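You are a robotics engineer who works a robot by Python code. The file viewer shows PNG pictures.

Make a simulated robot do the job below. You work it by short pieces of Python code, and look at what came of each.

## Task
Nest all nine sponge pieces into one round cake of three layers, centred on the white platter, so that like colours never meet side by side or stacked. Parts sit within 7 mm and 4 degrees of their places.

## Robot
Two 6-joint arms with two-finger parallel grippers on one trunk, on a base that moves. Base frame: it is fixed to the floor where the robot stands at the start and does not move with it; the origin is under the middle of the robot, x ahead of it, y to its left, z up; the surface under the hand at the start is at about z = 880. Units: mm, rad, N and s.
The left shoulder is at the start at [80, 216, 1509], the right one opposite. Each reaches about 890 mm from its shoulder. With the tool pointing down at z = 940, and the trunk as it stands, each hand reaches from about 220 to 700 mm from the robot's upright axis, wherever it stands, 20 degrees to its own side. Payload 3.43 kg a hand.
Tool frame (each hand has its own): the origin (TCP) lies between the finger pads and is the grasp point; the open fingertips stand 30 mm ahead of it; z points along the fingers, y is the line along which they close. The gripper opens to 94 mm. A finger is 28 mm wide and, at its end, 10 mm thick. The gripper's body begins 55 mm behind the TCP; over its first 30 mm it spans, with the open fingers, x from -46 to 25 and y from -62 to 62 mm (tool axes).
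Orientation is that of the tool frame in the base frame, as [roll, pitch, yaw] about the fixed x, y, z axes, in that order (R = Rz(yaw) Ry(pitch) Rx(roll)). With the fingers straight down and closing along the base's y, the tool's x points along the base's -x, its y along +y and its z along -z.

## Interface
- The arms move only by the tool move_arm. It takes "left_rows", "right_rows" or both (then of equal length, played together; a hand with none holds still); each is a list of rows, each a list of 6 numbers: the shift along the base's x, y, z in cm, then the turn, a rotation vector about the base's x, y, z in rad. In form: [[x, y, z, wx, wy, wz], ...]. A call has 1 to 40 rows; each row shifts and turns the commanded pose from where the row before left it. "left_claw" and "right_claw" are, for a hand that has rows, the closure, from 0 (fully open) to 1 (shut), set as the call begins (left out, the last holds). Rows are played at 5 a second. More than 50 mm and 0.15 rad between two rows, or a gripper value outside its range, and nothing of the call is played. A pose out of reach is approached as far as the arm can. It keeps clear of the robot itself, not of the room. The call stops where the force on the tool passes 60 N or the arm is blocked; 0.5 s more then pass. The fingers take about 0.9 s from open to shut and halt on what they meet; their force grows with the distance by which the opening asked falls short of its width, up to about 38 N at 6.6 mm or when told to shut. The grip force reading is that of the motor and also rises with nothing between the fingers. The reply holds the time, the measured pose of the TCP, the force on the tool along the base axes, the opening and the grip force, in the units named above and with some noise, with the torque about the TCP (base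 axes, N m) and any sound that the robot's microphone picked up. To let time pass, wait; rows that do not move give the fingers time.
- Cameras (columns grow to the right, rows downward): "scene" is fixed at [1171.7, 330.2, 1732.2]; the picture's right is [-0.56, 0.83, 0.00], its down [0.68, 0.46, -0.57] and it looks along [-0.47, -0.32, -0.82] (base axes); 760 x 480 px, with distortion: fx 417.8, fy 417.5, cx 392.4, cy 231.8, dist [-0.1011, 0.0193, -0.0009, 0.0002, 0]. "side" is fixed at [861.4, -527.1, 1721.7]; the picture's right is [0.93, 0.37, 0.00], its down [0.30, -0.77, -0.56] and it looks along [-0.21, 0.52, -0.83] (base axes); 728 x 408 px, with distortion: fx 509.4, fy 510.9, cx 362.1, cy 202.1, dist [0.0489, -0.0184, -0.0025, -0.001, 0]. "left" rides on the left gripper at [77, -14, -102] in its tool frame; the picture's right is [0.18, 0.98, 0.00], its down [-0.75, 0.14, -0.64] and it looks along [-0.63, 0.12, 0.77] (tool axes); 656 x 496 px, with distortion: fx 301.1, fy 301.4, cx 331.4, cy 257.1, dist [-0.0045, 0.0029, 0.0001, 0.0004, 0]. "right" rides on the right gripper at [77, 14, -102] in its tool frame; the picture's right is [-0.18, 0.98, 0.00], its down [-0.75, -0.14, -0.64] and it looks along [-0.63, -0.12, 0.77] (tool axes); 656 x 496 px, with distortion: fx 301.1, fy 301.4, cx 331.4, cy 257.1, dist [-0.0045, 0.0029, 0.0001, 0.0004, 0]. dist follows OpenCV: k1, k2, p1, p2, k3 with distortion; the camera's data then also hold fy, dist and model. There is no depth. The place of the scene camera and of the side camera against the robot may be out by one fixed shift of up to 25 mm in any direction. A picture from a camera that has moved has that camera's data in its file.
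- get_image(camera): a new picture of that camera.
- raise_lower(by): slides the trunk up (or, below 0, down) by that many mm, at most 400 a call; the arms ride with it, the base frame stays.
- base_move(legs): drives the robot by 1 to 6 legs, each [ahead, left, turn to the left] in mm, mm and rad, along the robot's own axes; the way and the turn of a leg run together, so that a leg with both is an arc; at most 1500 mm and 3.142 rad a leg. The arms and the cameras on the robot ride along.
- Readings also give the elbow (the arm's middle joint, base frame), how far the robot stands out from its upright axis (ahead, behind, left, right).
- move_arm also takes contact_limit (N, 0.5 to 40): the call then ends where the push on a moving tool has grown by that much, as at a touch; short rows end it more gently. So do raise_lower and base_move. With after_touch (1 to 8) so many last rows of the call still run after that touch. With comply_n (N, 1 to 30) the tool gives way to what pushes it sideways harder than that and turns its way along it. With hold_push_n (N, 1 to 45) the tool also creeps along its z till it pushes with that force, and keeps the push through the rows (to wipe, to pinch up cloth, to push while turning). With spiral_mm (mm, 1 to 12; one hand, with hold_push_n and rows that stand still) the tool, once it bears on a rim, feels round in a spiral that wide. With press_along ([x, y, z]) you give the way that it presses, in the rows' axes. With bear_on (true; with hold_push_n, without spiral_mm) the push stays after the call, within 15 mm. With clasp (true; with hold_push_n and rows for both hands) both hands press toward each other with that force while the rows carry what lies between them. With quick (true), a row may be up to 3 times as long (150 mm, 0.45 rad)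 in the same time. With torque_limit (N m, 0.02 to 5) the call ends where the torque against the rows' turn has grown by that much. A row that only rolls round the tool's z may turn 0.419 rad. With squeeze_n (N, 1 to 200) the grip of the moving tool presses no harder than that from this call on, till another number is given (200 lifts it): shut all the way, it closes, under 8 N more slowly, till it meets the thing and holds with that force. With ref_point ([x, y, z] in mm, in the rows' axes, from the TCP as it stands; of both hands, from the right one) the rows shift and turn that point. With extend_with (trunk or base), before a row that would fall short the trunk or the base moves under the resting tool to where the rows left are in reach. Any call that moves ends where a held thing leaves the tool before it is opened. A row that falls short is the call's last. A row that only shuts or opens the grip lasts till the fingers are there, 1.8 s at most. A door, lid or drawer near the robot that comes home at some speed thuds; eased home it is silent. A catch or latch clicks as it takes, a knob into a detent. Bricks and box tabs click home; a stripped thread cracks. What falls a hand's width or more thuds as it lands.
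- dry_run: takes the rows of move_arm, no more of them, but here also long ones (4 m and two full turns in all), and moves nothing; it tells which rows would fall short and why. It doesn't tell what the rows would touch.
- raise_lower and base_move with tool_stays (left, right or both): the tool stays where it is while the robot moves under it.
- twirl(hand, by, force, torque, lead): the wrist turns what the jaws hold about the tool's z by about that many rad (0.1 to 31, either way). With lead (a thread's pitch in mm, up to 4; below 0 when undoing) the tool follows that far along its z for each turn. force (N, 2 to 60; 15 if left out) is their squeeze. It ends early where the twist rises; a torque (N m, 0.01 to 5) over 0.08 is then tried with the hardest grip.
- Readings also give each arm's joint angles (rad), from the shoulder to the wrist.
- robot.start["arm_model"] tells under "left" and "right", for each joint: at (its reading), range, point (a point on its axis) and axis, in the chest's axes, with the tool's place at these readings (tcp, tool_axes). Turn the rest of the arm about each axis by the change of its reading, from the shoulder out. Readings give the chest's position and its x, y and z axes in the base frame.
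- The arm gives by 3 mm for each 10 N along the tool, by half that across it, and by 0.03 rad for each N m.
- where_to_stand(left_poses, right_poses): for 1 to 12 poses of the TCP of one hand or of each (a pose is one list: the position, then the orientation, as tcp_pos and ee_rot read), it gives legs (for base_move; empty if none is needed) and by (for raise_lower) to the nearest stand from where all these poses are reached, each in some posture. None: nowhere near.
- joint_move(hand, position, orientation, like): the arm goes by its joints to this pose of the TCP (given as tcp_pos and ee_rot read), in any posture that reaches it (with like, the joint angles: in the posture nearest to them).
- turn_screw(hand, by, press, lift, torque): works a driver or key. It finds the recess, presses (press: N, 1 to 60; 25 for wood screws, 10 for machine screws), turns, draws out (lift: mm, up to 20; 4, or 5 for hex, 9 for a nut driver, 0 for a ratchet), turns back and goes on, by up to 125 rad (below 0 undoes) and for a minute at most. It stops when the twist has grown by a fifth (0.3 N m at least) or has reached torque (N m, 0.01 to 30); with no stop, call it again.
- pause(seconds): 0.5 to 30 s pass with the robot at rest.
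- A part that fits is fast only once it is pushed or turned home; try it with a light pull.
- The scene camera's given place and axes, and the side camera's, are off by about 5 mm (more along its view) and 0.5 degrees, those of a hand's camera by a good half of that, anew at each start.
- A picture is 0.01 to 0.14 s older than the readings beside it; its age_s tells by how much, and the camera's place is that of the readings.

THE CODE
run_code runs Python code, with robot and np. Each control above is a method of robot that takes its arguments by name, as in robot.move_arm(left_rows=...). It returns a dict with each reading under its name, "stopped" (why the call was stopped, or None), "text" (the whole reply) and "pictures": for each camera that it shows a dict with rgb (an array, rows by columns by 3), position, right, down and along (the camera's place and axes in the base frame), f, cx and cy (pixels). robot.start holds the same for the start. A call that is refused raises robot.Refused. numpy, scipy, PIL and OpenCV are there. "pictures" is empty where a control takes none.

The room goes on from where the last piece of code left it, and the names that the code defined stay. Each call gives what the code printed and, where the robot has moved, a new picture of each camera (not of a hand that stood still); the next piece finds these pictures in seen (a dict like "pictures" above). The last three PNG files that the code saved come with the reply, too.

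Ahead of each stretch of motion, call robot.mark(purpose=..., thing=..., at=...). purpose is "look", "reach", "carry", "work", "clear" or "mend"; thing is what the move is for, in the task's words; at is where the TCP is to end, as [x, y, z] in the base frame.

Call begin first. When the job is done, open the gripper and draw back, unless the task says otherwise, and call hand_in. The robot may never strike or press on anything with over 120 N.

Request:
begin()

```text
The code runs in /workdir/runs/start0.
time: 0.0
left_tcp_pos: [520.6, 214.7, 999.6]
left_ee_rot: [-3.141, 0.0, 3.141]
left_wrist_force: [0.0, 0.7, -0.2]
left_moment: [-0.02, 0.0, 0.03]
left_finger_gap: 94.2
left_finger_force: 0.0
left_joint angles: [-0.002, 0.243, 0.0, 1.567, 0.0, -1.81, 0.002]
left_elbow: [205.1, 215.8, 1168.6]
right_tcp_pos: [573.8, -307.4, 1095.0]
right_ee_rot: [-3.141, -0.001, 3.14]
right_wrist_force: [-0.3, 0.1, 0.9]
right_moment: [-0.03, 0.02, 0.01]
right_finger_gap: 93.8
right_finger_force: 0.0
right_joint angles: [0.185, 0.471, 0.0, 1.525, 0.0, -1.997, -0.185]
right_elbow: [272.9, -251.9, 1202.0]
trunk travel left (down, up): [-840.0, 0.0]
robot x, y, heading: [0.1, 2.2, 0.002]
stands out: [620.0, 332.0, 304.0, 370.0]
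chest position: [0.2, -0.1, 1508.7]
chest axes: [[1.0, 0.0, -0.0003], [0.0, 1.0, 0.0], [0.0003, 0.0, 1.0]]
at 0 s; pictures: scene, right, left, side
```

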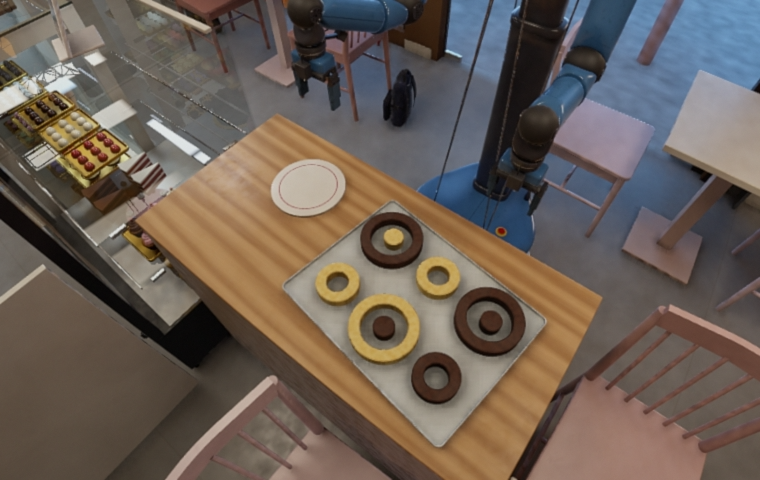

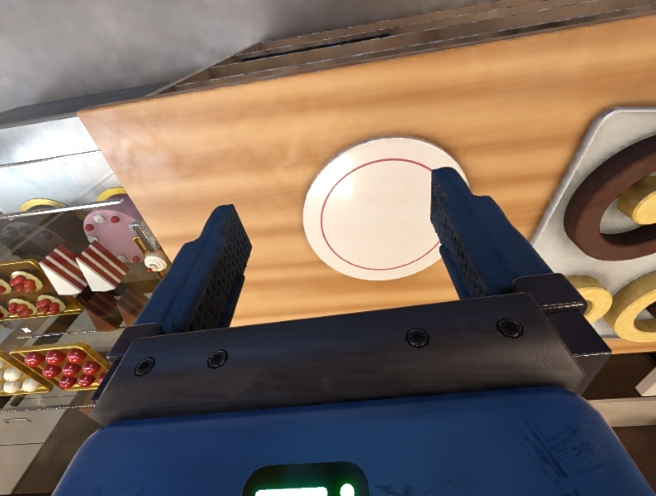

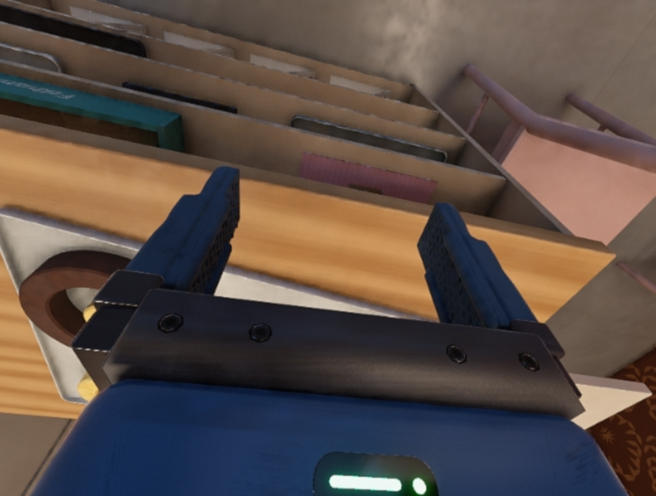

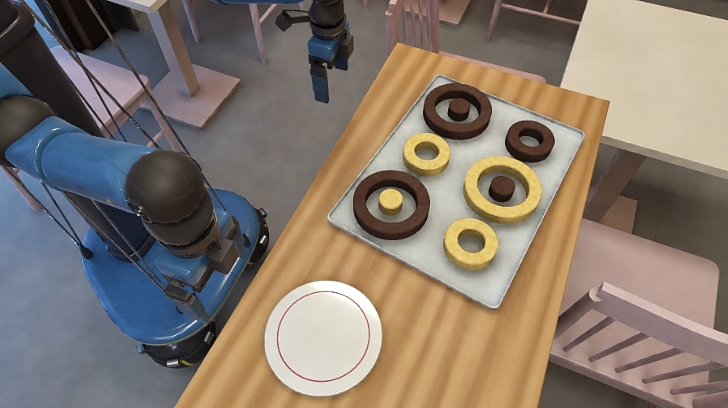

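```python
import cv2, os
from PIL import Image
S=robot.start
print(S.keys())
print(S['text'])
for k,p in S['pictures'].items():
    print(k,{a:b for a,b in p.items() if a!='rgb'})
print(S['arm_model'])
def up(rgb,box,s,fn):
    x0,y0,x1,y1=box
    im=cv2.resize(rgb[y0:y1,x0:x1],None,fx=s,fy=s,interpolation=cv2.INTER_CUBIC)
    Image.fromarray(im).save(fn)
up(S['pictures']['scene']['rgb'],(260,140,570,460),4,'a.png')
up(S['pictures']['side']['rgb'],(250,60,600,408),4,'b.png')
```

```text
dict_keys(['stopped', 'text', 'time', 'left_tcp_pos', 'left_ee_rot', 'left_wrist_force', 'left_moment', 'left_finger_gap', 'left_finger_force', 'left_joint angles', 'left_elbow', 'right_tcp_pos', 'right_ee_rot', 'right_wrist_force', 'right_moment', 'right_finger_gap', 'right_finger_force', 'right_joint angles', 'right_elbow', 'trunk travel left (down, up)', 'robot x, y, heading', 'stands out', 'chest position', 'chest axes', 'pictures', 'arm_model'])
time: 0.0
left_tcp_pos: [520.6, 214.7, 999.6]
left_ee_rot: [-3.141, 0.0, 3.141]
left_wrist_force: [0.0, 0.7, -0.2]
left_moment: [-0.02, 0.0, 0.03]
left_finger_gap: 94.2
left_finger_force: 0.0
left_joint angles: [-0.002, 0.243, 0.0, 1.567, 0.0, -1.81, 0.002]
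left_elbow: [205.1, 215.8, 1168.6]
right_tcp_pos: [573.8, -307.4, 1095.0]
right_ee_rot: [-3.141, -0.001, 3.14]
right_wrist_force: [-0.3, 0.1, 0.9]
right_moment: [-0.03, 0.02, 0.01]
right_finger_gap: 93.8
right_finger_force: 0.0
right_joint angles: [0.185, 0.471, 0.0, 1.525, 0.0, -1.997, -0.185]
right_elbow: [272.9, -251.9, 1202.0]
trunk travel left (down, up): [-840.0, 0.0]
robot x, y, heading: [0.1, 2.2, 0.002]
stands out: [620.0, 332.0, 304.0, 370.0]
chest position: [0.2, -0.1, 1508.7]
chest axes: [[1.0, 0.0, -0.0003], [0.0, 1.0, 0.0], [0.0003, 0.0, 1.0]]
scene {'position': array([1171.7,  330.2, 1732.2]), 'right': array([-0.5571,  0.8304,  0.    ]), 'down': array([ 0.6827,  0.458 , -0.5694]), 'along': array([-0.4728, -0.3172, -0.8221]), 'f': 417.8, 'cx': 392.4, 'cy': 231.8, 'fy': 417.5, 'dist': array([-0.1011,  0.0193, -0.0009,  0.0002,  0.    ]), 'model': 'radial', 'age_s': 0.064}
right {'position': array([ 496. , -294.3, 1194.6]), 'right': array([ 0.1844,  0.9829, -0.0017]), 'down': array([ 0.7549, -0.1405,  0.6406]), 'along': array([ 0.6294, -0.1194, -0.7679]), 'f': 301.1, 'cx': 331.4, 'cy': 257.1, 'fy': 301.4, 'dist': array([-0.0045,  0.0029,  0.0001,  0.0004,  0.    ]), 'model': 'radial', 'age_s': 0.051}
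left {'position': array([ 441. ,  200.6, 1099.3]), 'right': array([-1.835e-01,  9.830e-01, -2.000e-04]), 'down': array([0.7536, 0.1408, 0.6421]), 'along': array([ 0.6312,  0.1176, -0.7666]), 'f': 301.1, 'cx': 331.4, 'cy': 257.1, 'fy': 301.4, 'dist': array([-0.0045,  0.0029,  0.0001,  0.0004,  0.    ]), 'model': 'radial', 'age_s': 0.036}
side {'position': array([ 861.4, -527.1, 1721.7]), 'right': array([0.9301, 0.3674, 0.    ]), 'down': array([ 0.304 , -0.7697, -0.5613]), 'along': array([-0.2062,  0.5221, -0.8276]), 'f': 509.4, 'cx': 362.1, 'cy': 202.1, 'fy': 510.9, 'dist': array([ 0.0489, -0.0184, -0.0025, -0.001 ,  0.    ]), 'model': 'radial', 'age_s': 0.103}
{'left': {'at': [-0.00262, 0.24208, 0.0, 1.56818, 0.0, -1.81008, 0.00262], 'range': [[-1.8675, 1.8675], [-1.15192, 2.16421], [0.0, 0.0], [0.03491, 2.56563], [-2.86234, 2.86234], [-2.00713, 2.00713], [-3.00197, 3.00197]], 'point': [[79.6, 215.7, 102.1], [79.6, 215.7, 0.2], [105.7, 215.6, -105.3], [202.5, 215.3, -342.7], [310.0, 215.1, -354.6], [519.8, 214.5, -303.3], [519.8, 214.5, -373.3]], 'axis': [[-0.0003, 0.0, 1.0], [-0.0026, -1.0, 0.0], [0.0, 0.0, 0.0], [-0.0026, -1.0, 0.0], [-0.9714, 0.0025, -0.2374], [-0.0026, -1.0, 0.0], [-0.0003, 0.0, 1.0]], 'slides': [False, False, False, False, False, False, False], 'tcp': [519.9, 214.5, -508.3], 'tool_axes': [[-1.0, 0.0, -0.0003], [0.0, 1.0, 0.0], [0.0003, 0.0, -1.0]]}, 'right': {'at': [0.18483, 0.47141, 0.0, 1.52524, -0.00017, -1.99666, -0.18483], 'range': [[-1.8675, 1.8675], [-1.15192, 2.16421], [0.0, 0.0], [0.03491, 2.56563], [-2.86234, 2.86234], [-2.00713, 2.00713], [-3.00197, 3.00197]], 'point': [[79.6, -215.6, 102.1], [79.6, -215.6, 0.2], [128.2, -224.7, -96.6], [273.9, -251.9, -305.8], [379.9, -271.7, -297.5], [573.2, -307.9, -208.3], [573.2, -307.9, -278.3]], 'axis':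 [[0.0003, 0.0, -1.0], [-0.1838, -0.983, 0.0], [0.0, 0.0, 0.0], [-0.1838, -0.983, 0.0], [0.8951, -0.1674, 0.4133], [-0.1838, -0.983, 0.0001], [0.0003, -0.0001, -1.0]], 'slides': [False, False, False, False, False, False, False], 'tcp': [573.2, -307.9, -413.3], 'tool_axes': [[-1.0, 0.0001, -0.0003], [0.0001, 1.0, -0.0001], [0.0003, -0.0001, -1.0]]}}
at 0 s; pictures: a.png, b.png
```

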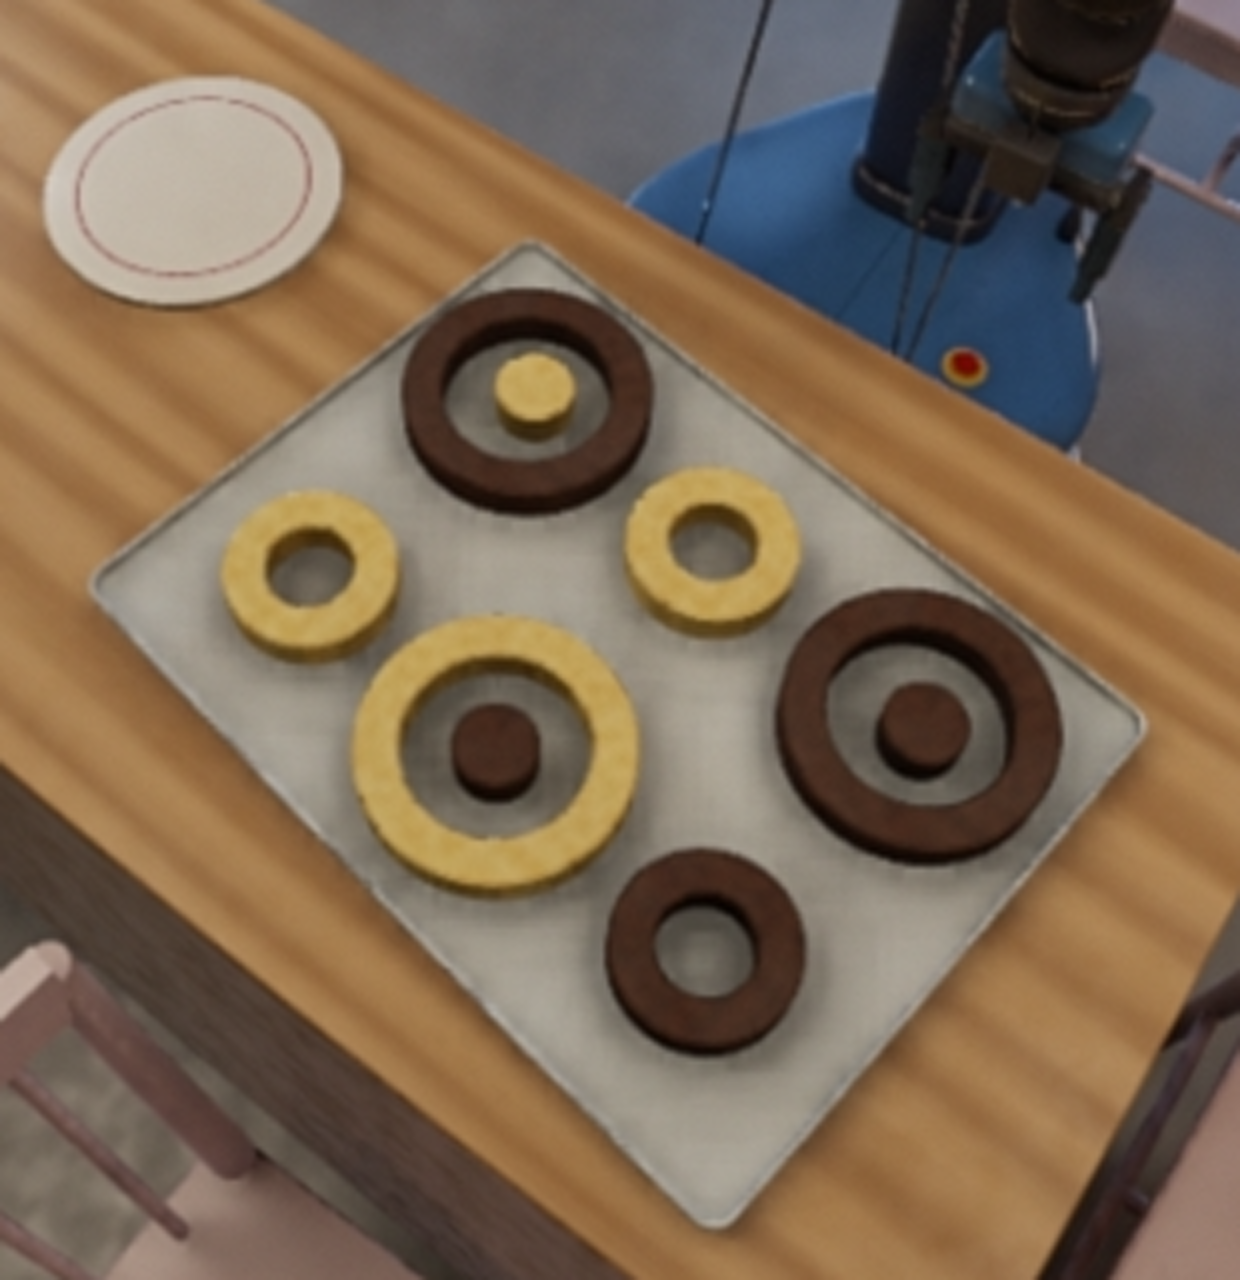

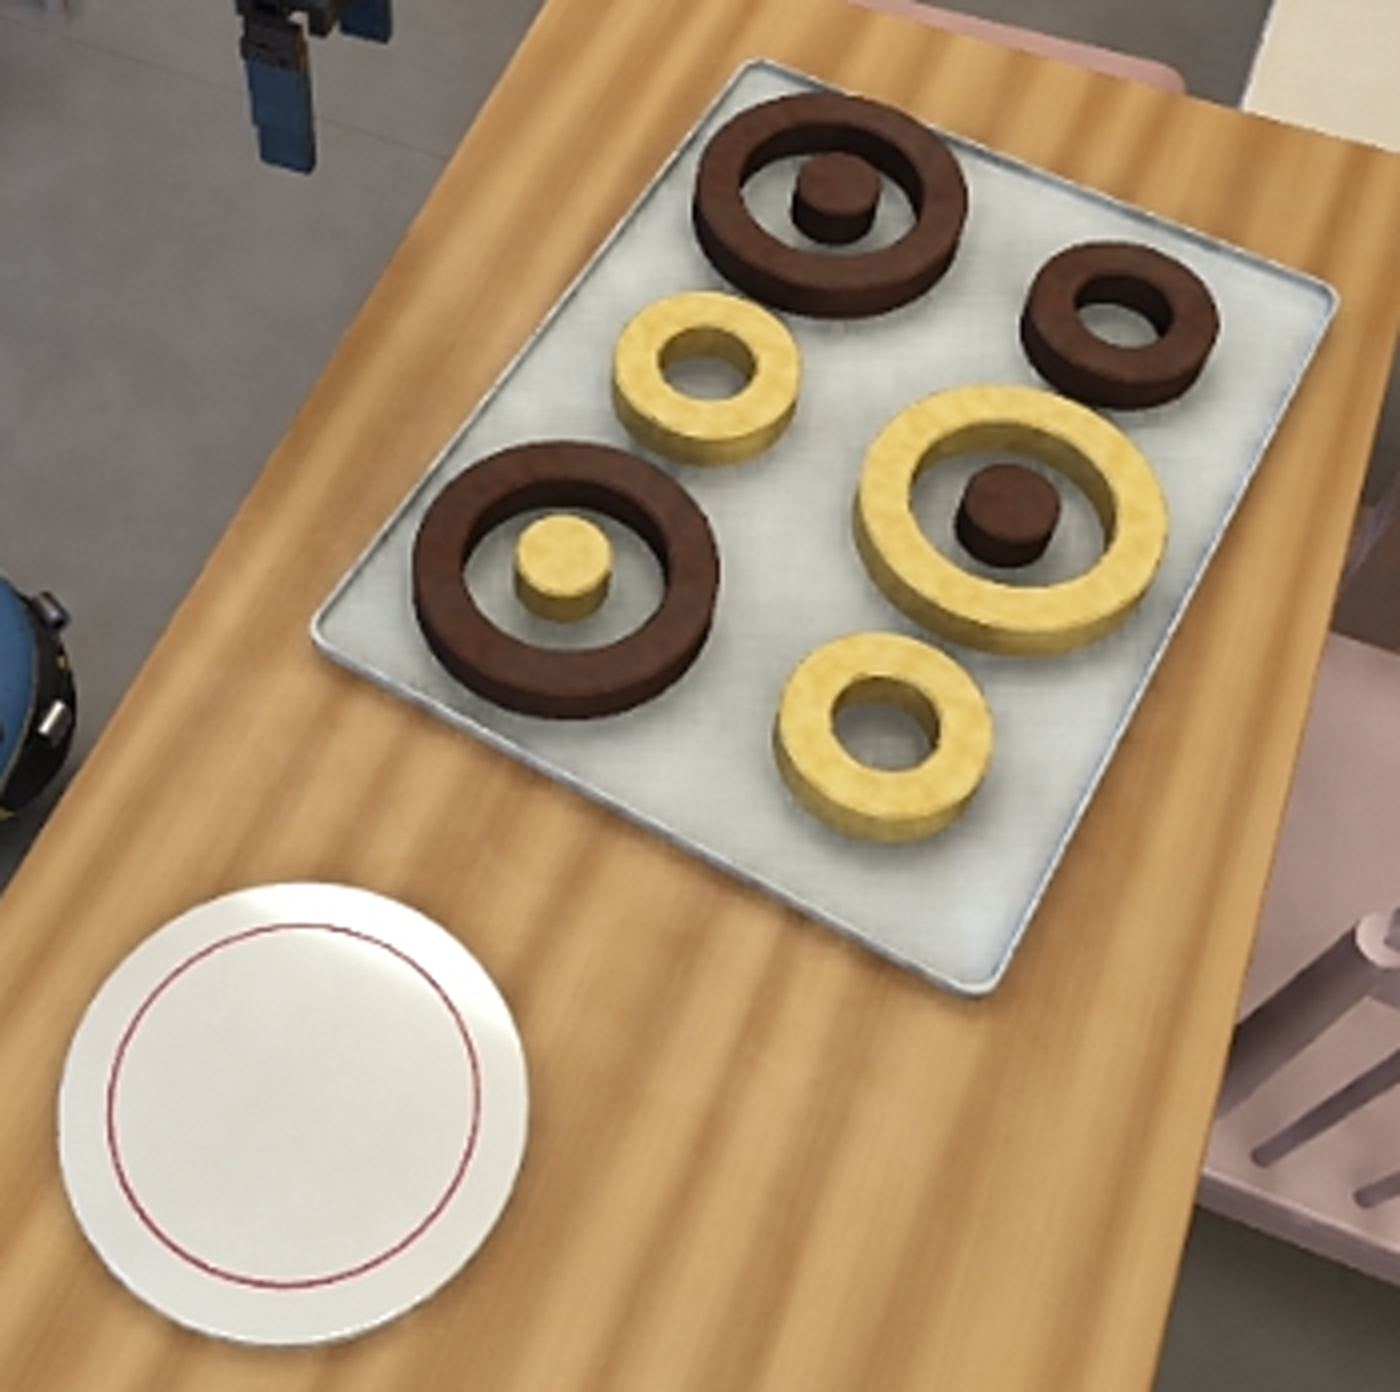

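```python
from scipy.optimize import least_squares
from scipy.ndimage import map_coordinates, gaussian_filter
from scipy.spatial.transform import Rotation as Rot
def camR(p):
    R=np.array([p['right'],p['down'],p['along']],float)
    u,s,vt=np.linalg.svd(R); return u@vt
def proj(p,X):
    X=np.atleast_2d(np.asarray(X,float))
    c=(X-np.asarray(p['position']))@camR(p).T
    x=c[:,0]/c[:,2]; y=c[:,1]/c[:,2]
    k1,k2,p1,p2,k3=p['dist']; r2=x*x+y*y
    d=1+k1*r2+k2*r2**2+k3*r2**3
    xd=x*d+2*p1*x*y+p2*(r2+2*x*x); yd=y*d+p1*(r2+2*y*y)+2*p2*x*y
    return np.c_[p['f']*xd+p['cx'],p['fy']*yd+p['cy']]
def ray(p,uv):
    uv=np.atleast_2d(np.asarray(uv,float))
    K=np.array([[p['f'],0,p['cx']],[0,p['fy'],p['cy']],[0,0,1]])
    n=cv2.undistortPointsIter(uv.reshape(-1,1,2),K,np.asarray(p['dist'],float),None,None,(3,50,1e-9)).reshape(-1,2) if hasattr(cv2,'undistortPointsIter') else cv2.undistortPoints(uv.reshape(-1,1,2),K,np.asarray(p['dist'],float)).reshape(-1,2)
    d=np.c_[n,np.ones(len(n))]@camR(p)
    return d/np.linalg.norm(d,axis=1)[:,None]
def onz(p,uv,z):
    d=ray(p,uv); o=np.asarray(p['position'])
    return o+d*((z-o[2])/d[:,2])[:,None]
def tri(ps,uvs):
    A=np.zeros((3,3));b=np.zeros(3)
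    for p,uv in zip(ps,uvs):
        d=ray(p,uv)[0];M=np.eye(3)-np.outer(d,d);A+=M;b+=M@np.asarray(p['position'])
    X=np.linalg.solve(A,b)
    return X,[np.round(proj(p,X)[0]-uv,1) for p,uv in zip(ps,uvs)]
P0=S['pictures']
sc=lambda u,v:(260+(u+.5)/4-.5,140+(v+.5)/4-.5)
sd=lambda u,v:(250+(u+.5)/4-.5,60+(v+.5)/4-.5)
pts={'plate':(sc(194,186),sd(294,1103)),'coreY':(sc(535,386),sd(564,555)),'coreB1':(sc(495,745),sd(1010,502)),'coreB2':(sc(926,724),sd(838,182)),
'midY1':(sc(310,566),sd(886,722)),'midY2':(sc(714,541),sd(708,362)),'midB':(sc(705,944),sd(1122,311)),
'tray1':(sc(530,240),sd(312,630)),'tray2':(sc(90,585),sd(985,993)),'tray3':(sc(718,1228),sd(1338,292)),'tray4':(sc(1146,725),sd(755,58))}
for k,(a,b) in pts.items():
    print(k,*tri([P0['scene'],P0['side']],[a,b]))
print(onz(P0['right'],[(385,212)],885))
```

```text
plate [ 687.05001062 -271.83994179  879.65531583] [array([-1. ,  0.8]), array([-1.4, -1.4])]
coreY [704.8729337   18.86380127 902.54620969] [array([-0.3,  0.3]), array([-0.4, -0.4])]
coreB1 [902.48891618 128.67576911 901.73425403] [array([ 0.8, -0.6]), array([0.8, 0.7])]
coreB2 [763.96941072 312.84454203 897.98581581] [array([ 0.8, -0.7]), array([0.7, 0.7])]
midY1 [875.86906029 -16.75654758 904.9201754 ] [array([ 0.1, -0.1]), array([0.1, 0.1])]
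midY2 [734.35529698 161.59200784 900.91813837] [array([ 0.1, -0. ]), array([0.1, 0.1])]
midB [929.90540868 274.30779837 899.46874268] [array([ 1.1, -0.9]), array([1.1, 0.9])]
tray1 [601.29409136 -54.95215844 883.73001731] [array([-0.5,  0.5]), array([-0.6, -0.7])]
tray2 [ 949.9811168  -120.86937166  887.03384184] [array([ 0., -0.]), array([0., 0.])]
tray3 [1036.75316151  347.13503764  881.84095837] [array([ 1.1, -0.9]), array([1.1, 0.7])]
tray4 [687.20727364 415.66324652 876.48585423] [array([ 0.7, -0.6]), array([0.5, 0.7])]
[[ 692.79478717 -266.85673742  885.        ]]
at 0 s; pictures: none, as the robot has not moved
```

```python
def grab(cam,n=4):
    ims=[];ps=[]
    for i in range(n):
        r=robot.get_image(camera=cam); p=r['pictures'][cam]; ims.append(p['rgb'].astype(np.float32)); ps.append(p)
    q=dict(p); q['rgb']=np.mean(ims,0)
    for k in ('position','right','down','along'): q[k]=np.mean([pp[k] for pp in ps],0)
    q['spread']=np.std([pp['position'] for pp in ps],0)
    q['r']={k:v for k,v in r.items() if k!='pictures'}
    return q
G0={c:grab(c,5) for c in ('scene','side','right','left')}
print(G0['right']['r'],G0['right']['spread'])
def u8(a): return np.clip(a,0,255).astype(np.uint8)
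print('table scene',onz(G0['scene'],[(277,114),(601,298),(138,219),(511,479),(410,479)],876).round())
print('table side',onz(G0['side'],[(397,43),(609,101),(175,407),(540,407)],876).round())
up(u8(G0['side']['rgb']),(0,0,364,408),3,'a.png')
up(u8(G0['scene']['rgb']),(260,0,660,280),3,'b.png')
up(u8(G0['right']['rgb']),(0,0,656,496),2,'c.png')
```

```text
{'stopped': None, 'text': 'taken', 'taken': ''} [0. 0. 0.]
table scene [[ 506. -555.  876.]
 [ 566.  502.  876.]
 [1021. -582.  876.]
 [1015.  486.  876.]
 [1115.  331.  876.]]
table side [[ 555.  488.  876.]
 [1074.  472.  876.]
 [ 521. -460.  876.]
 [1052. -251.  876.]]
at 0 s; pictures: a.png, b.png, c.png
```

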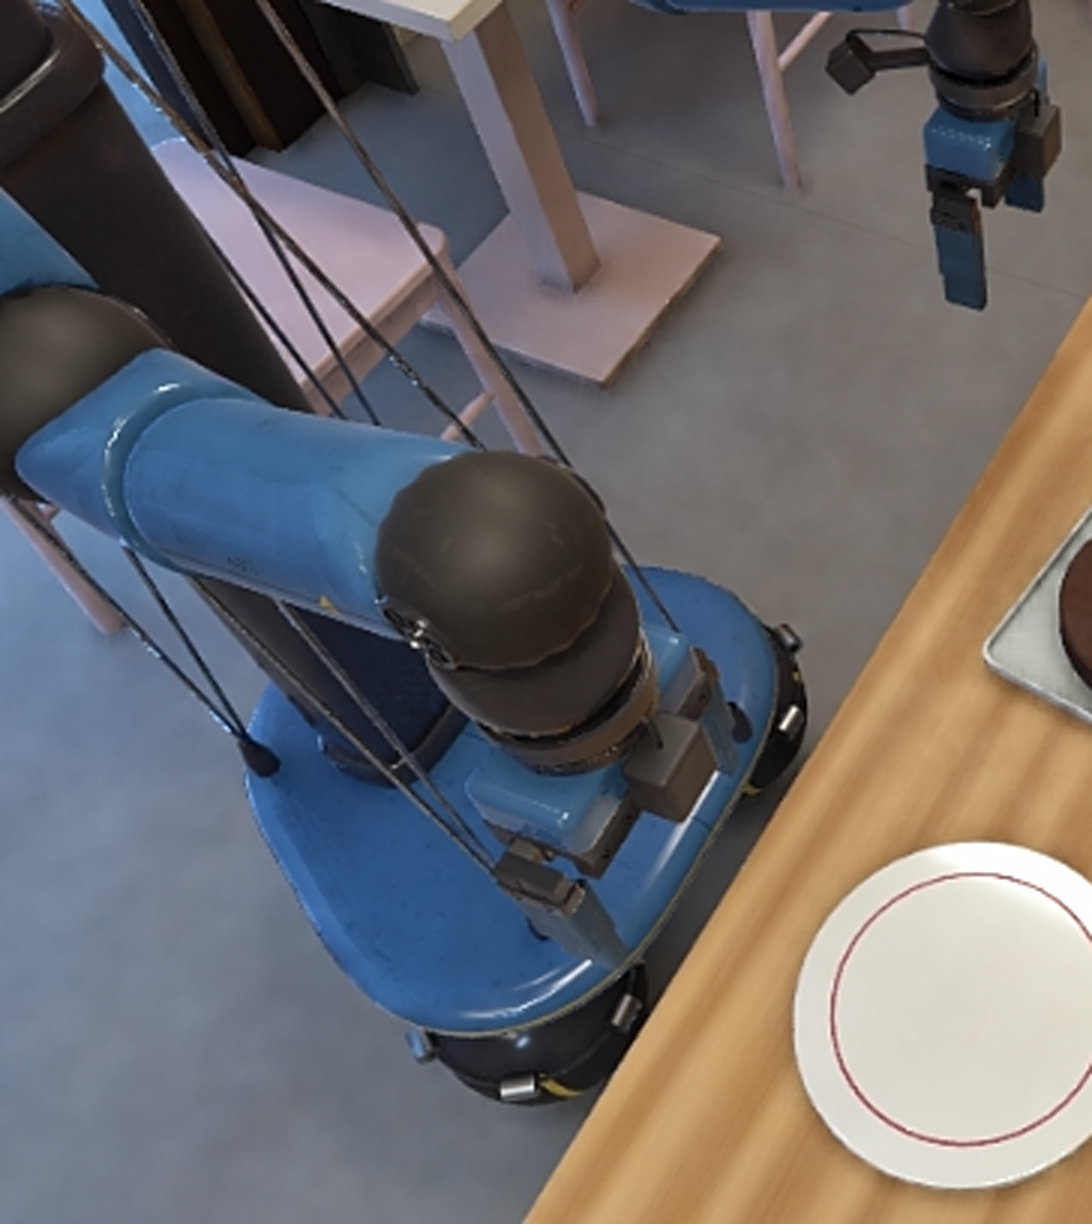

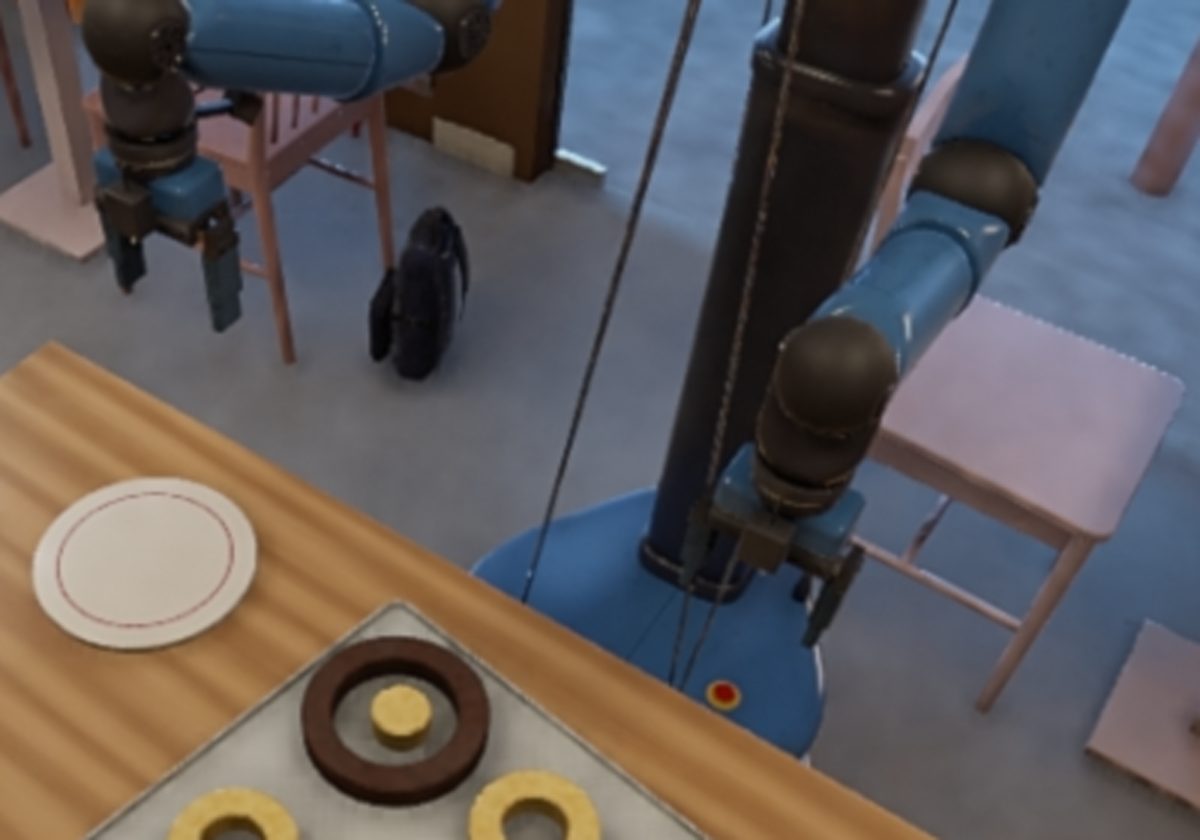

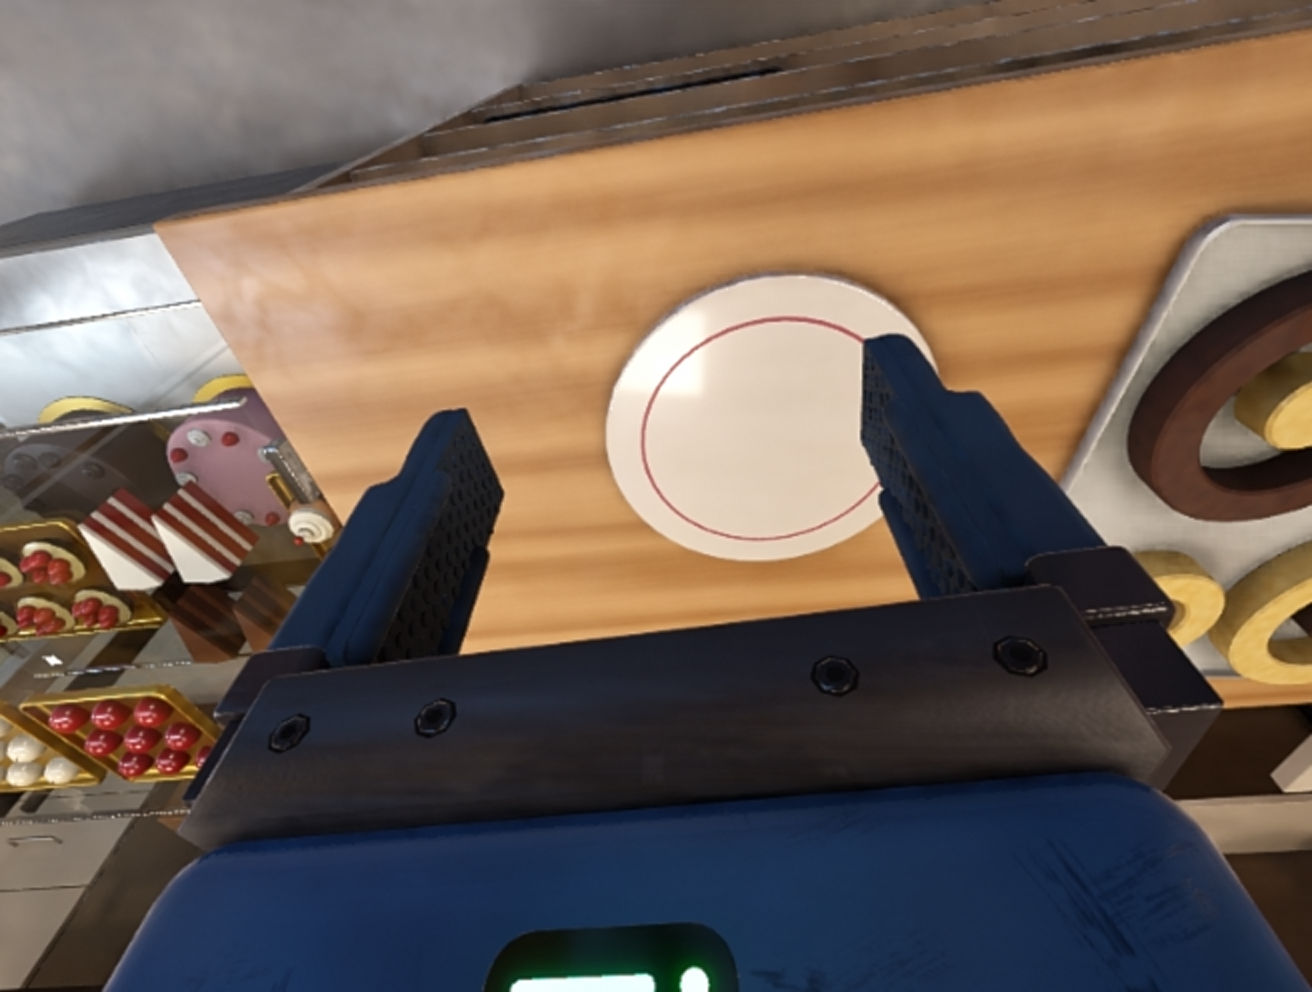

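```python
for z in (50,100,150,200,250):
    print(z,onz(G0['side'],[(805/3,730/3),(765/3,790/3),(648/3,1000/3),(600/3,1070/3),(710/3,860/3),(770/3,700/3)],z)[:,:2].round().tolist())
print('edge left cam',onz(G0['left'],[(0,128),(300,186),(612,252)],878).round())
print('edge right cam',onz(G0['right'],[(78,112),(300,71),(655,17)],878).round())
print('shelf floor',onz(G0['left'],[(412,83),(100,3)],0).round(), onz(G0['right'],[(258,42),(500,1)],0).round())
AM=S['arm_model']
def fk(hand,q):
    m=AM[hand];R=np.eye(3);t=np.zeros(3);pts=[]
    for i in range(7):
        a=np.array(m['axis'][i]);p=np.array(m['point'][i]);pts.append(R@p+t)
        if np.linalg.norm(a)<.5: continue
        Ri=Rot.from_rotvec(a/np.linalg.norm(a)*(q[i]-m['at'][i])).as_matrix()
        t=R@(p-Ri@p)+t;R=R@Ri
    return R@np.array(m['tcp'])+t,R@np.array(m['tool_axes']).T,pts
RD=np.diag([-1.,1,-1])
def Ryaw(y): return Rot.from_rotvec([0,0,y]).as_matrix()@RD
def ik(hand,p,R,q0=None):
    m=AM[hand];idx=[0,1,3,4,5,6];lo=np.array(m['range'])[idx,0];hi=np.array(m['range'])[idx,1]
    q=np.array(m['at'] if q0 is None else q0,float)
    def f(x):
        q[idx]=x;a,b,_=fk(hand,q);return np.r_[a-p,300*Rot.from_matrix(b@R.T).as_rotvec()]
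    s=least_squares(f,np.clip(q[idx],lo+1e-3,hi-1e-3),bounds=(lo,hi));q[idx]=s.x
    return q.copy(),np.linalg.norm(s.fun)
for dz in (-600,-550,-500,-450,-400,-350,-300,-250):
    ok=[r for r in range(200,760,20) if ik('left',np.array([80+r,216,dz]),RD)[1]<.5]
    print(dz,(ok[0],ok[-1]) if ok else None)
```

```text
50 [[186.0, 225.0], [180.0, 132.0], [184.0, -147.0], [176.0, -234.0], [164.0, 27.0], [125.0, 247.0]]
100 [[206.0, 202.0], [200.0, 113.0], [204.0, -159.0], [197.0, -243.0], [185.0, 10.0], [147.0, 224.0]]
150 [[227.0, 180.0], [221.0, 93.0], [225.0, -170.0], [217.0, -252.0], [205.0, -6.0], [169.0, 201.0]]
200 [[247.0, 157.0], [241.0, 73.0], [245.0, -181.0], [238.0, -260.0], [226.0, -23.0], [191.0, 178.0]]
250 [[267.0, 135.0], [261.0, 53.0], [265.0, -193.0], [258.0, -269.0], [247.0, -40.0], [213.0, 155.0]]
edge left cam [[549. -18. 878.]
 [555. 196. 878.]
 [568. 494. 878.]]
edge right cam [[ 528. -554.  878.]
 [ 535. -331.  878.]
 [ 552.  -35.  878.]]
shelf floor [[ 582.  490.    0.]
 [ 555. -437.    0.]] [[ 539. -547.    0.]
 [ 578.  206.    0.]]
-600 (200, 540)
-550 (200, 580)
-500 (200, 600)
-450 (420, 620)
-400 (520, 640)
-350 (580, 660)
-300 (620, 660)
-250 (640, 680)
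at 0 s; pictures: none, as the robot has not moved
```

```python
def circ(c,r,z,th): return np.c_[c[0]+r*np.cos(th),c[1]+r*np.sin(th),np.full(len(th),z)]
def samp(img,uv):
    return np.stack([map_coordinates(img[...,k],[uv[...,1],uv[...,0]],order=1,mode='nearest') for k in range(3)],-1)
def edges(p,c,r,z,th,w=2.5,mode='edge',thr=4):
    X=circ(c,r,z,th);uv=proj(p,X);t=proj(p,circ(c,r,z,th+1e-3))-uv;t/=np.linalg.norm(t,axis=1)[:,None];n=np.c_[t[:,1],-t[:,0]]
    s=np.arange(-w-1,w+1.01,.25)
    img=np.asarray(p['rgb'],np.float32)
    prof=np.mean([samp(img,uv[:,None]+n[:,None]*s[None,:,None]+o*t[:,None]) for o in (-1,0,1)],0)
    if mode=='edge':
        g=np.linalg.norm(gaussian_filter(prof,(0,2,0),order=(0,1,0),mode='nearest'),axis=2)*4
    else:
        g=gaussian_filter(-prof[...,1],(0,2),mode='nearest'); g-=g.min(1)[:,None]
    g=g[:,4:-4];s=s[4:-4];i=g.argmax(1);ok=(i>0)&(i<len(s)-1)&(g.max(1)>thr)
    H,W=img.shape[:2];ok&=(uv[:,0]>4)&(uv[:,0]<W-5)&(uv[:,1]>4)&(uv[:,1]<H-5)
    ok&=((X-p['position'])@p['along'])>20
    if 'mask' in p: ok&=~p['mask'][np.clip(uv[:,1].round().astype(int),0,H-1),np.clip(uv[:,0].round().astype(int),0,W-1)]
    i=np.clip(i,1,len(s)-2);k=np.arange(len(i));a,b,d=g[k,i-1],g[k,i],g[k,i+1]
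    off=s[i]+.25*.5*(a-d)/(a-2*b+d-1e-9)
    return (uv+n*off[:,None])[ok]
def arcs(p,c,ro,ri,zt,zb,n=60):
    a=np.arctan2(p['position'][1]-c[1],p['position'][0]-c[0])
    L=[('ro','zt',a+np.pi+np.linspace(-1.4,1.4,n)),('ro','zt',a+np.linspace(-1.0,1.0,n//2)),('ro','zb',a+np.linspace(-1.2,1.2,n))]
    if ri: L+=[('ri','zt',a+np.linspace(-1.2,1.2,n//2)),('ri','zt',a+np.pi+np.linspace(-1.,1.,n//3)),('ri','zb',a+np.pi+np.linspace(-1.,1.,n//3))]
    return L
def fitpiece(p,c,ro,ri,zt,zb,it=4,w0=3.5):
    v=dict(x=c[0],y=c[1],ro=ro,ri=ri,zt=zt,zb=zb);free=['x','y','ro','zt']+(['ri'] if ri else [])
    for j in range(it):
        E=[(rk,zk,edges(p,(v['x'],v['y']),v[rk],v[zk],th,w=w0 if j<2 else 1.75)) for rk,zk,th in arcs(p,(v['x'],v['y']),v['ro'],v['ri'],v['zt'],v['zb'])]
        E=[e for e in E if len(e[2])]
        def f(x):
            u=dict(v);u.update(zip(free,x))
            return np.concatenate([np.linalg.norm(onz(p,uv,u[zk])[:,:2]-[u['x'],u['y']],axis=1)-u[rk] for rk,zk,uv in E])
        s=least_squares(f,[v[k] for k in free],loss='soft_l1',f_scale=.5);v.update(zip(free,s.x))
    v['rms']=np.median(np.abs(s.fun));v['n']=len(s.fun);return v
pts.update({'bigB1':(sc(528,390),sd(566,562)),'bigY':(sc(496,745),sd(1013,500)),'bigB2':(sc(922,715),sd(832,187))})
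F={}
for k in ['bigB1','bigY','bigB2','midY1','midY2','midB','coreY','coreB1','coreB2']:
    ro,ri={'big':(77,51),'mid':(49,24),'cor':(23,0)}[k[:3]]
    for i,cam in enumerate(('scene','side')):
        c=onz(G0[cam],pts[k][i],907)[0]
        v=fitpiece(G0[cam],c,ro,ri,907,882);F[k,cam]=v
        print(k,cam,{a:round(float(b),1) for a,b in v.items()})
def fitcirc(p,c,r,z,mode='edge',w=3,th=None):
    th=np.linspace(0,2*np.pi,120,endpoint=False) if th is None else th
    x=np.array([c[0],c[1],r],float)
    for j in range(4):
        uv=edges(p,x[:2],x[2],z,th,w=w if j<2 else 2,mode=mode);X=onz(p,uv,z)[:,:2]
        s=least_squares(lambda x:np.linalg.norm(X-x[:2],axis=1)-x[2],x,loss='cauchy',f_scale=.6);x=s.x
    return x.round(1),np.median(np.abs(s.fun)).round(2),len(uv)
for cam,uv in (('scene',pts['plate'][0]),('side',pts['plate'][1]),('right',(385,220))):
    c=onz(G0[cam],uv,885)[0]
    print(cam,fitcirc(G0[cam],c,78,885,'line',5),fitcirc(G0[cam],c,99,885,'edge',5))
```

```text
bigB1 scene {'x': 703.0, 'y': 12.7, 'ro': 81.2, 'ri': 45.3, 'zt': 883.7, 'zb': 882.0, 'rms': 1.1, 'n': 211.0}
bigB1 side {'x': 708.7, 'y': 12.4, 'ro': 74.4, 'ri': 50.4, 'zt': 906.3, 'zb': 882.0, 'rms': 0.1, 'n': 214.0}
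bigY scene {'x': 898.0, 'y': 123.1, 'ro': 77.1, 'ri': 52.5, 'zt': 882.3, 'zb': 882.0, 'rms': 0.2, 'n': 220.0}
bigY side {'x': 901.4, 'y': 126.6, 'ro': 74.7, 'ri': 50.5, 'zt': 906.2, 'zb': 882.0, 'rms': 0.3, 'n': 218.0}
bigB2 scene {'x': 760.8, 'y': 307.1, 'ro': 80.0, 'ri': 46.8, 'zt': 883.6, 'zb': 882.0, 'rms': 0.9, 'n': 220.0}
bigB2 side {'x': 760.5, 'y': 300.6, 'ro': 74.2, 'ri': 50.6, 'zt': 906.8, 'zb': 882.0, 'rms': 0.2, 'n': 210.0}
midY1 scene {'x': 868.3, 'y': -26.5, 'ro': 50.3, 'ri': 26.2, 'zt': 882.1, 'zb': 882.0, 'rms': 0.2, 'n': 220.0}
midY1 side {'x': 875.4, 'y': -18.2, 'ro': 48.4, 'ri': 25.3, 'zt': 906.5, 'zb': 882.0, 'rms': 0.3, 'n': 219.0}
midY2 scene {'x': 737.7, 'y': 162.2, 'ro': 48.9, 'ri': 25.1, 'zt': 906.0, 'zb': 882.0, 'rms': 0.2, 'n': 210.0}
midY2 side {'x': 734.7, 'y': 156.4, 'ro': 48.7, 'ri': 25.0, 'zt': 906.3, 'zb': 882.0, 'rms': 0.3, 'n': 218.0}
midB scene {'x': 930.8, 'y': 273.5, 'ro': 52.0, 'ri': 22.9, 'zt': 883.9, 'zb': 882.0, 'rms': 0.6, 'n': 220.0}
midB side {'x': 927.3, 'y': 270.8, 'ro': 48.5, 'ri': 25.3, 'zt': 906.3, 'zb': 882.0, 'rms': 0.2, 'n': 219.0}
coreY scene {'x': 706.5, 'y': 20.2, 'ro': 23.4, 'ri': 0.0, 'zt': 906.6, 'zb': 882.0, 'rms': 0.3, 'n': 150.0}
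coreY side {'x': 706.2, 'y': 15.6, 'ro': 23.3, 'ri': 0.0, 'zt': 906.6, 'zb': 882.0, 'rms': 0.2, 'n': 150.0}
coreB1 scene {'x': 902.1, 'y': 126.4, 'ro': 27.0, 'ri': 0.0, 'zt': 885.3, 'zb': 882.0, 'rms': 0.8, 'n': 150.0}
coreB1 side {'x': 901.2, 'y': 127.1, 'ro': 23.5, 'ri': 0.0, 'zt': 905.9, 'zb': 882.0, 'rms': 0.1, 'n': 146.0}
coreB2 scene {'x': 764.4, 'y': 311.7, 'ro': 27.6, 'ri': 0.0, 'zt': 885.5, 'zb': 882.0, 'rms': 0.9, 'n': 150.0}
coreB2 side {'x': 763.3, 'y': 305.4, 'ro': 23.3, 'ri': 0.0, 'zt': 906.8, 'zb': 882.0, 'rms': 0.2, 'n': 139.0}
scene (array([ 685. , -270.2,   78.1]), np.float64(0.13), 120) (array([ 685.7, -269.7,  100.4]), np.float64(0.2), 120)
side (array([ 690. , -272.1,   77.2]), np.float64(0.06), 120) (array([ 690.1, -272.8,   98.8]), np.float64(0.11), 120)
right (array([ 706.2, -267.8,   78.1]), np.float64(0.05), 99) (array([ 705.5, -268. ,   99.7]), np.float64(0.11), 103)
at 0 s; pictures: none, as the robot has not moved
```

```python
up(u8(G0['scene']['rgb']),(0,0,380,400),3,'a.png')
up(u8(G0['left']['rgb']),(0,0,656,496),2,'b.png')
for z in (0,800,1000,1200,1400):
    print(z,onz(G0['scene'],[(248,133),(215,40),(135,215),(200,368),(170,328)],z)[:,:2].round().tolist())
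```

```text
0 [[56.0, -1489.0], [-568.0, -2512.0], [859.0, -1554.0], [1211.0, -623.0], [1167.0, -873.0]]
800 [[571.0, -649.0], [235.0, -1199.0], [1004.0, -684.0], [1193.0, -183.0], [1169.0, -317.0]]
1000 [[700.0, -439.0], [436.0, -871.0], [1040.0, -466.0], [1188.0, -73.0], [1170.0, -179.0]]
1200 [[829.0, -229.0], [637.0, -543.0], [1076.0, -249.0], [1184.0, 37.0], [1170.0, -40.0]]
1400 [[958.0, -19.0], [838.0, -215.0], [1112.0, -31.0], [1179.0, 147.0], [1171.0, 99.0]]
at 0 s; pictures: a.png, b.png
```

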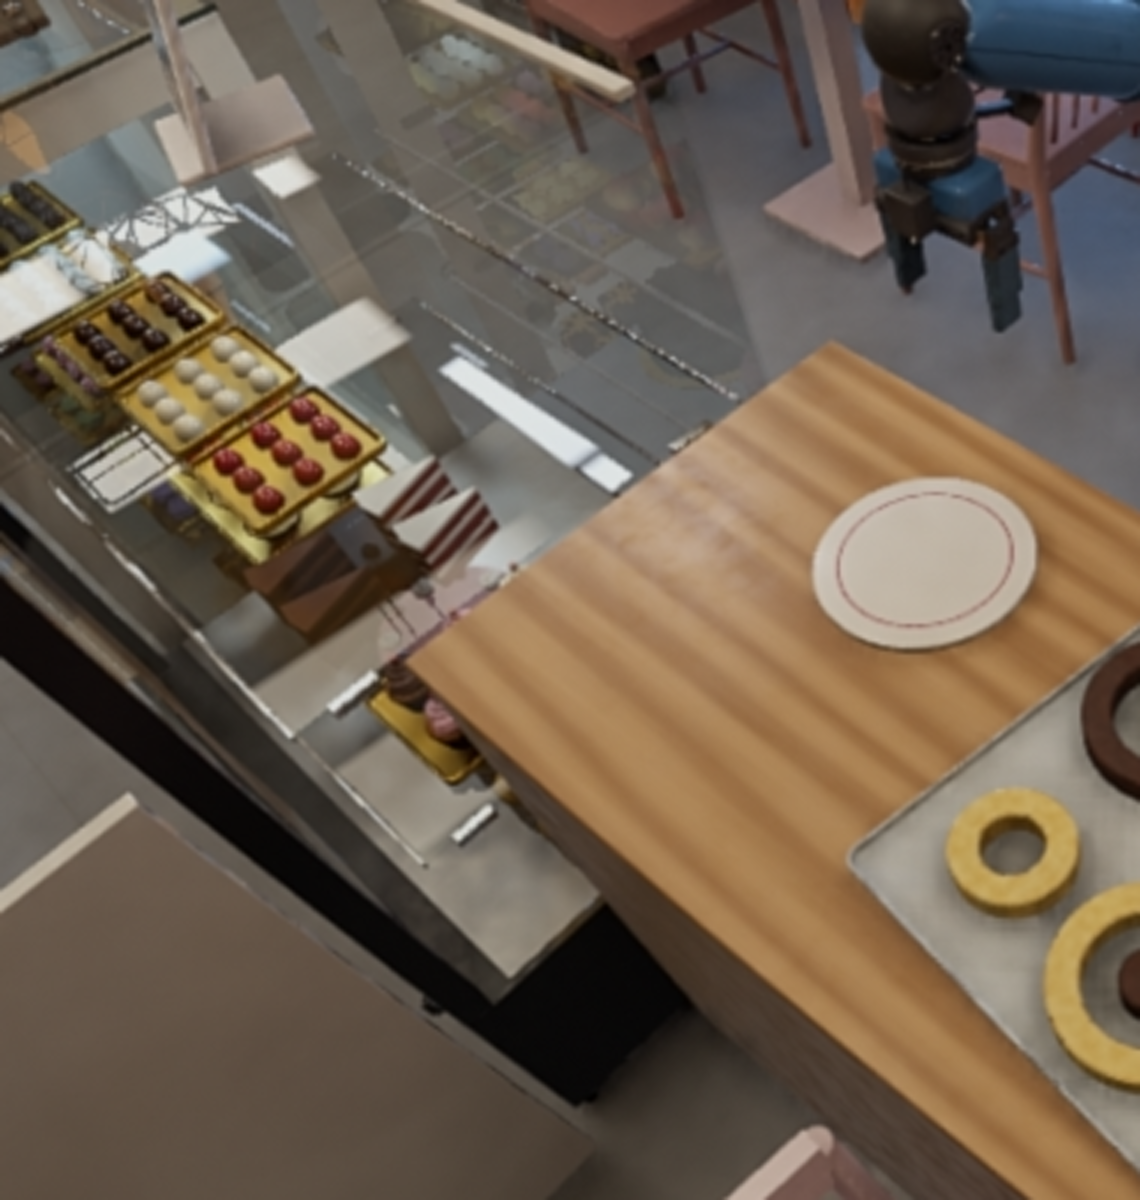

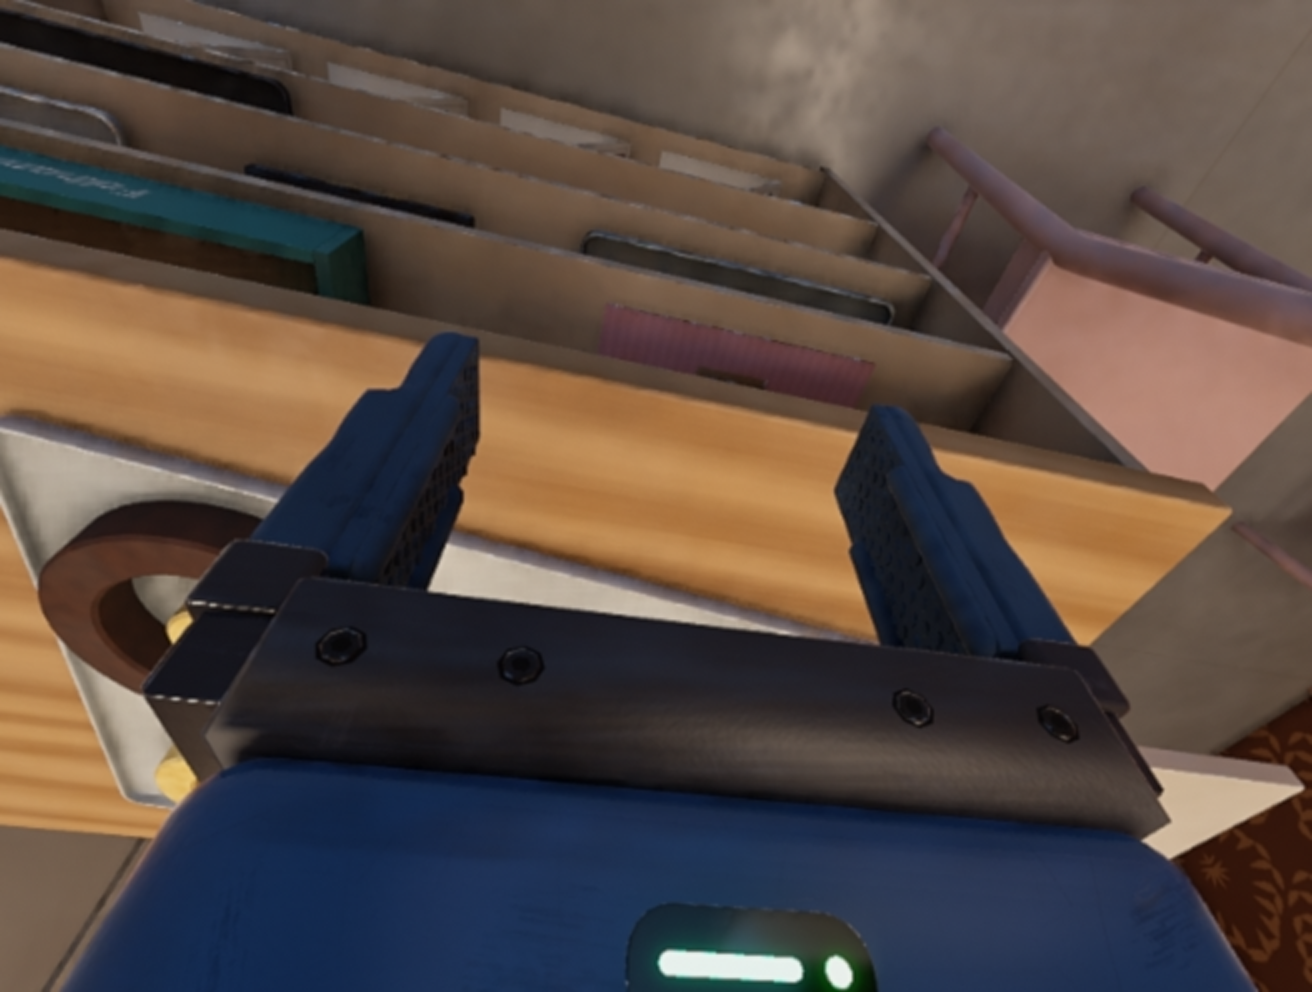

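```python
last=dict(S)
def eul(e): return Rot.from_euler('xyz',e).as_matrix()
def show(r,h='left'):
    global last
    last=r
    print('stop:',r['stopped'],'t',r['time'],'tcp',r[h+'_tcp_pos'],'rot',r[h+'_ee_rot'],'F',r[h+'_wrist_force'],'M',r[h+'_moment'],'gap',r[h+'_finger_gap'],r[h+'_finger_force'],'chest',r['chest position'])
    known=set(S.keys())
    ex={k:v for k,v in r.items() if k not in known}
    if ex: print(ex)
def mkrows(way,R0,R1,vmax=42,blend=25,n=None,rs=(0,1)):
    way=[np.array(w,float) for w in way];P=[way[0]]
    for i in range(1,len(way)-1):
        a,b,c=way[i-1:i+2];la=np.linalg.norm(b-a);lc=np.linalg.norm(c-b)
        p0=b+(a-b)/la*min(blend,la*.5);p1=b+(c-b)/lc*min(blend,lc*.5)
        P+=[(1-t)**2*p0+2*t*(1-t)*b+t*t*p1 for t in np.linspace(0,1,12)]
    P=np.array(P+[way[-1]]);L=np.r_[0,np.cumsum(np.linalg.norm(np.diff(P,axis=0),axis=1)+1e-9)]
    rv=Rot.from_matrix(R1@R0.T).as_rotvec()
    if n is None: n=int(max(2,np.ceil(L[-1]*1.57/vmax),np.ceil(np.sqrt(L[-1])/2.),np.ceil(np.linalg.norm(rv)*1.57/.135/(rs[1]-rs[0]))))
    s=(1-np.cos(np.linspace(0,np.pi,n+1)))/2
    Q=np.stack([np.interp(s*L[-1],L,P[:,k]) for k in range(3)],1)
    sr=np.clip((s-rs[0])/(rs[1]-rs[0]),0,1)
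    return np.c_[np.diff(Q,axis=0)/10,np.diff(sr)[:,None]*rv].round(5).tolist()
Rr=Rot.from_rotvec([0,0,.35]).as_matrix()@Rot.from_rotvec([0,-.5,0]).as_matrix()@RD
pr=np.array([320,-370,1070.])
q,e=ik('right',pr-[0,0,1508.7],Rr);print(q.round(2),e,[ (p+[0,0,1508.7]).round() for p in fk('right',q)[2]])
rr=mkrows([[573.3,-308,1095.3],pr],RD,Rr)
lr=mkrows([[520,214.4,1000.3],[441,139,1025]],RD,RD,n=len(rr))
print(len(rr),robot.dry_run(left_rows=lr,right_rows=rr)['text'])
```

```text
[ 0.9  -0.28  0.    2.28  0.49 -1.81 -1.09] 3.7375153342896657e-13 [array([  80., -216., 1611.]), array([  80., -216., 1509.]), array([  61., -192., 1404.]), array([  40., -165., 1150.]), array([ 107., -250., 1159.]), array([ 228., -404., 1250.]), array([ 259., -392., 1188.])]
10 right hand would fall short: row 9, 10 (row 9: the arm would meet the robot's body; short by 15.0 mm and 0.035 rad; the last pose is in reach with the trunk moved by -50.0 mm; with extend_with the robot looks for a place from which the rows are in reach)
at 0 s; pictures: scene, side
```

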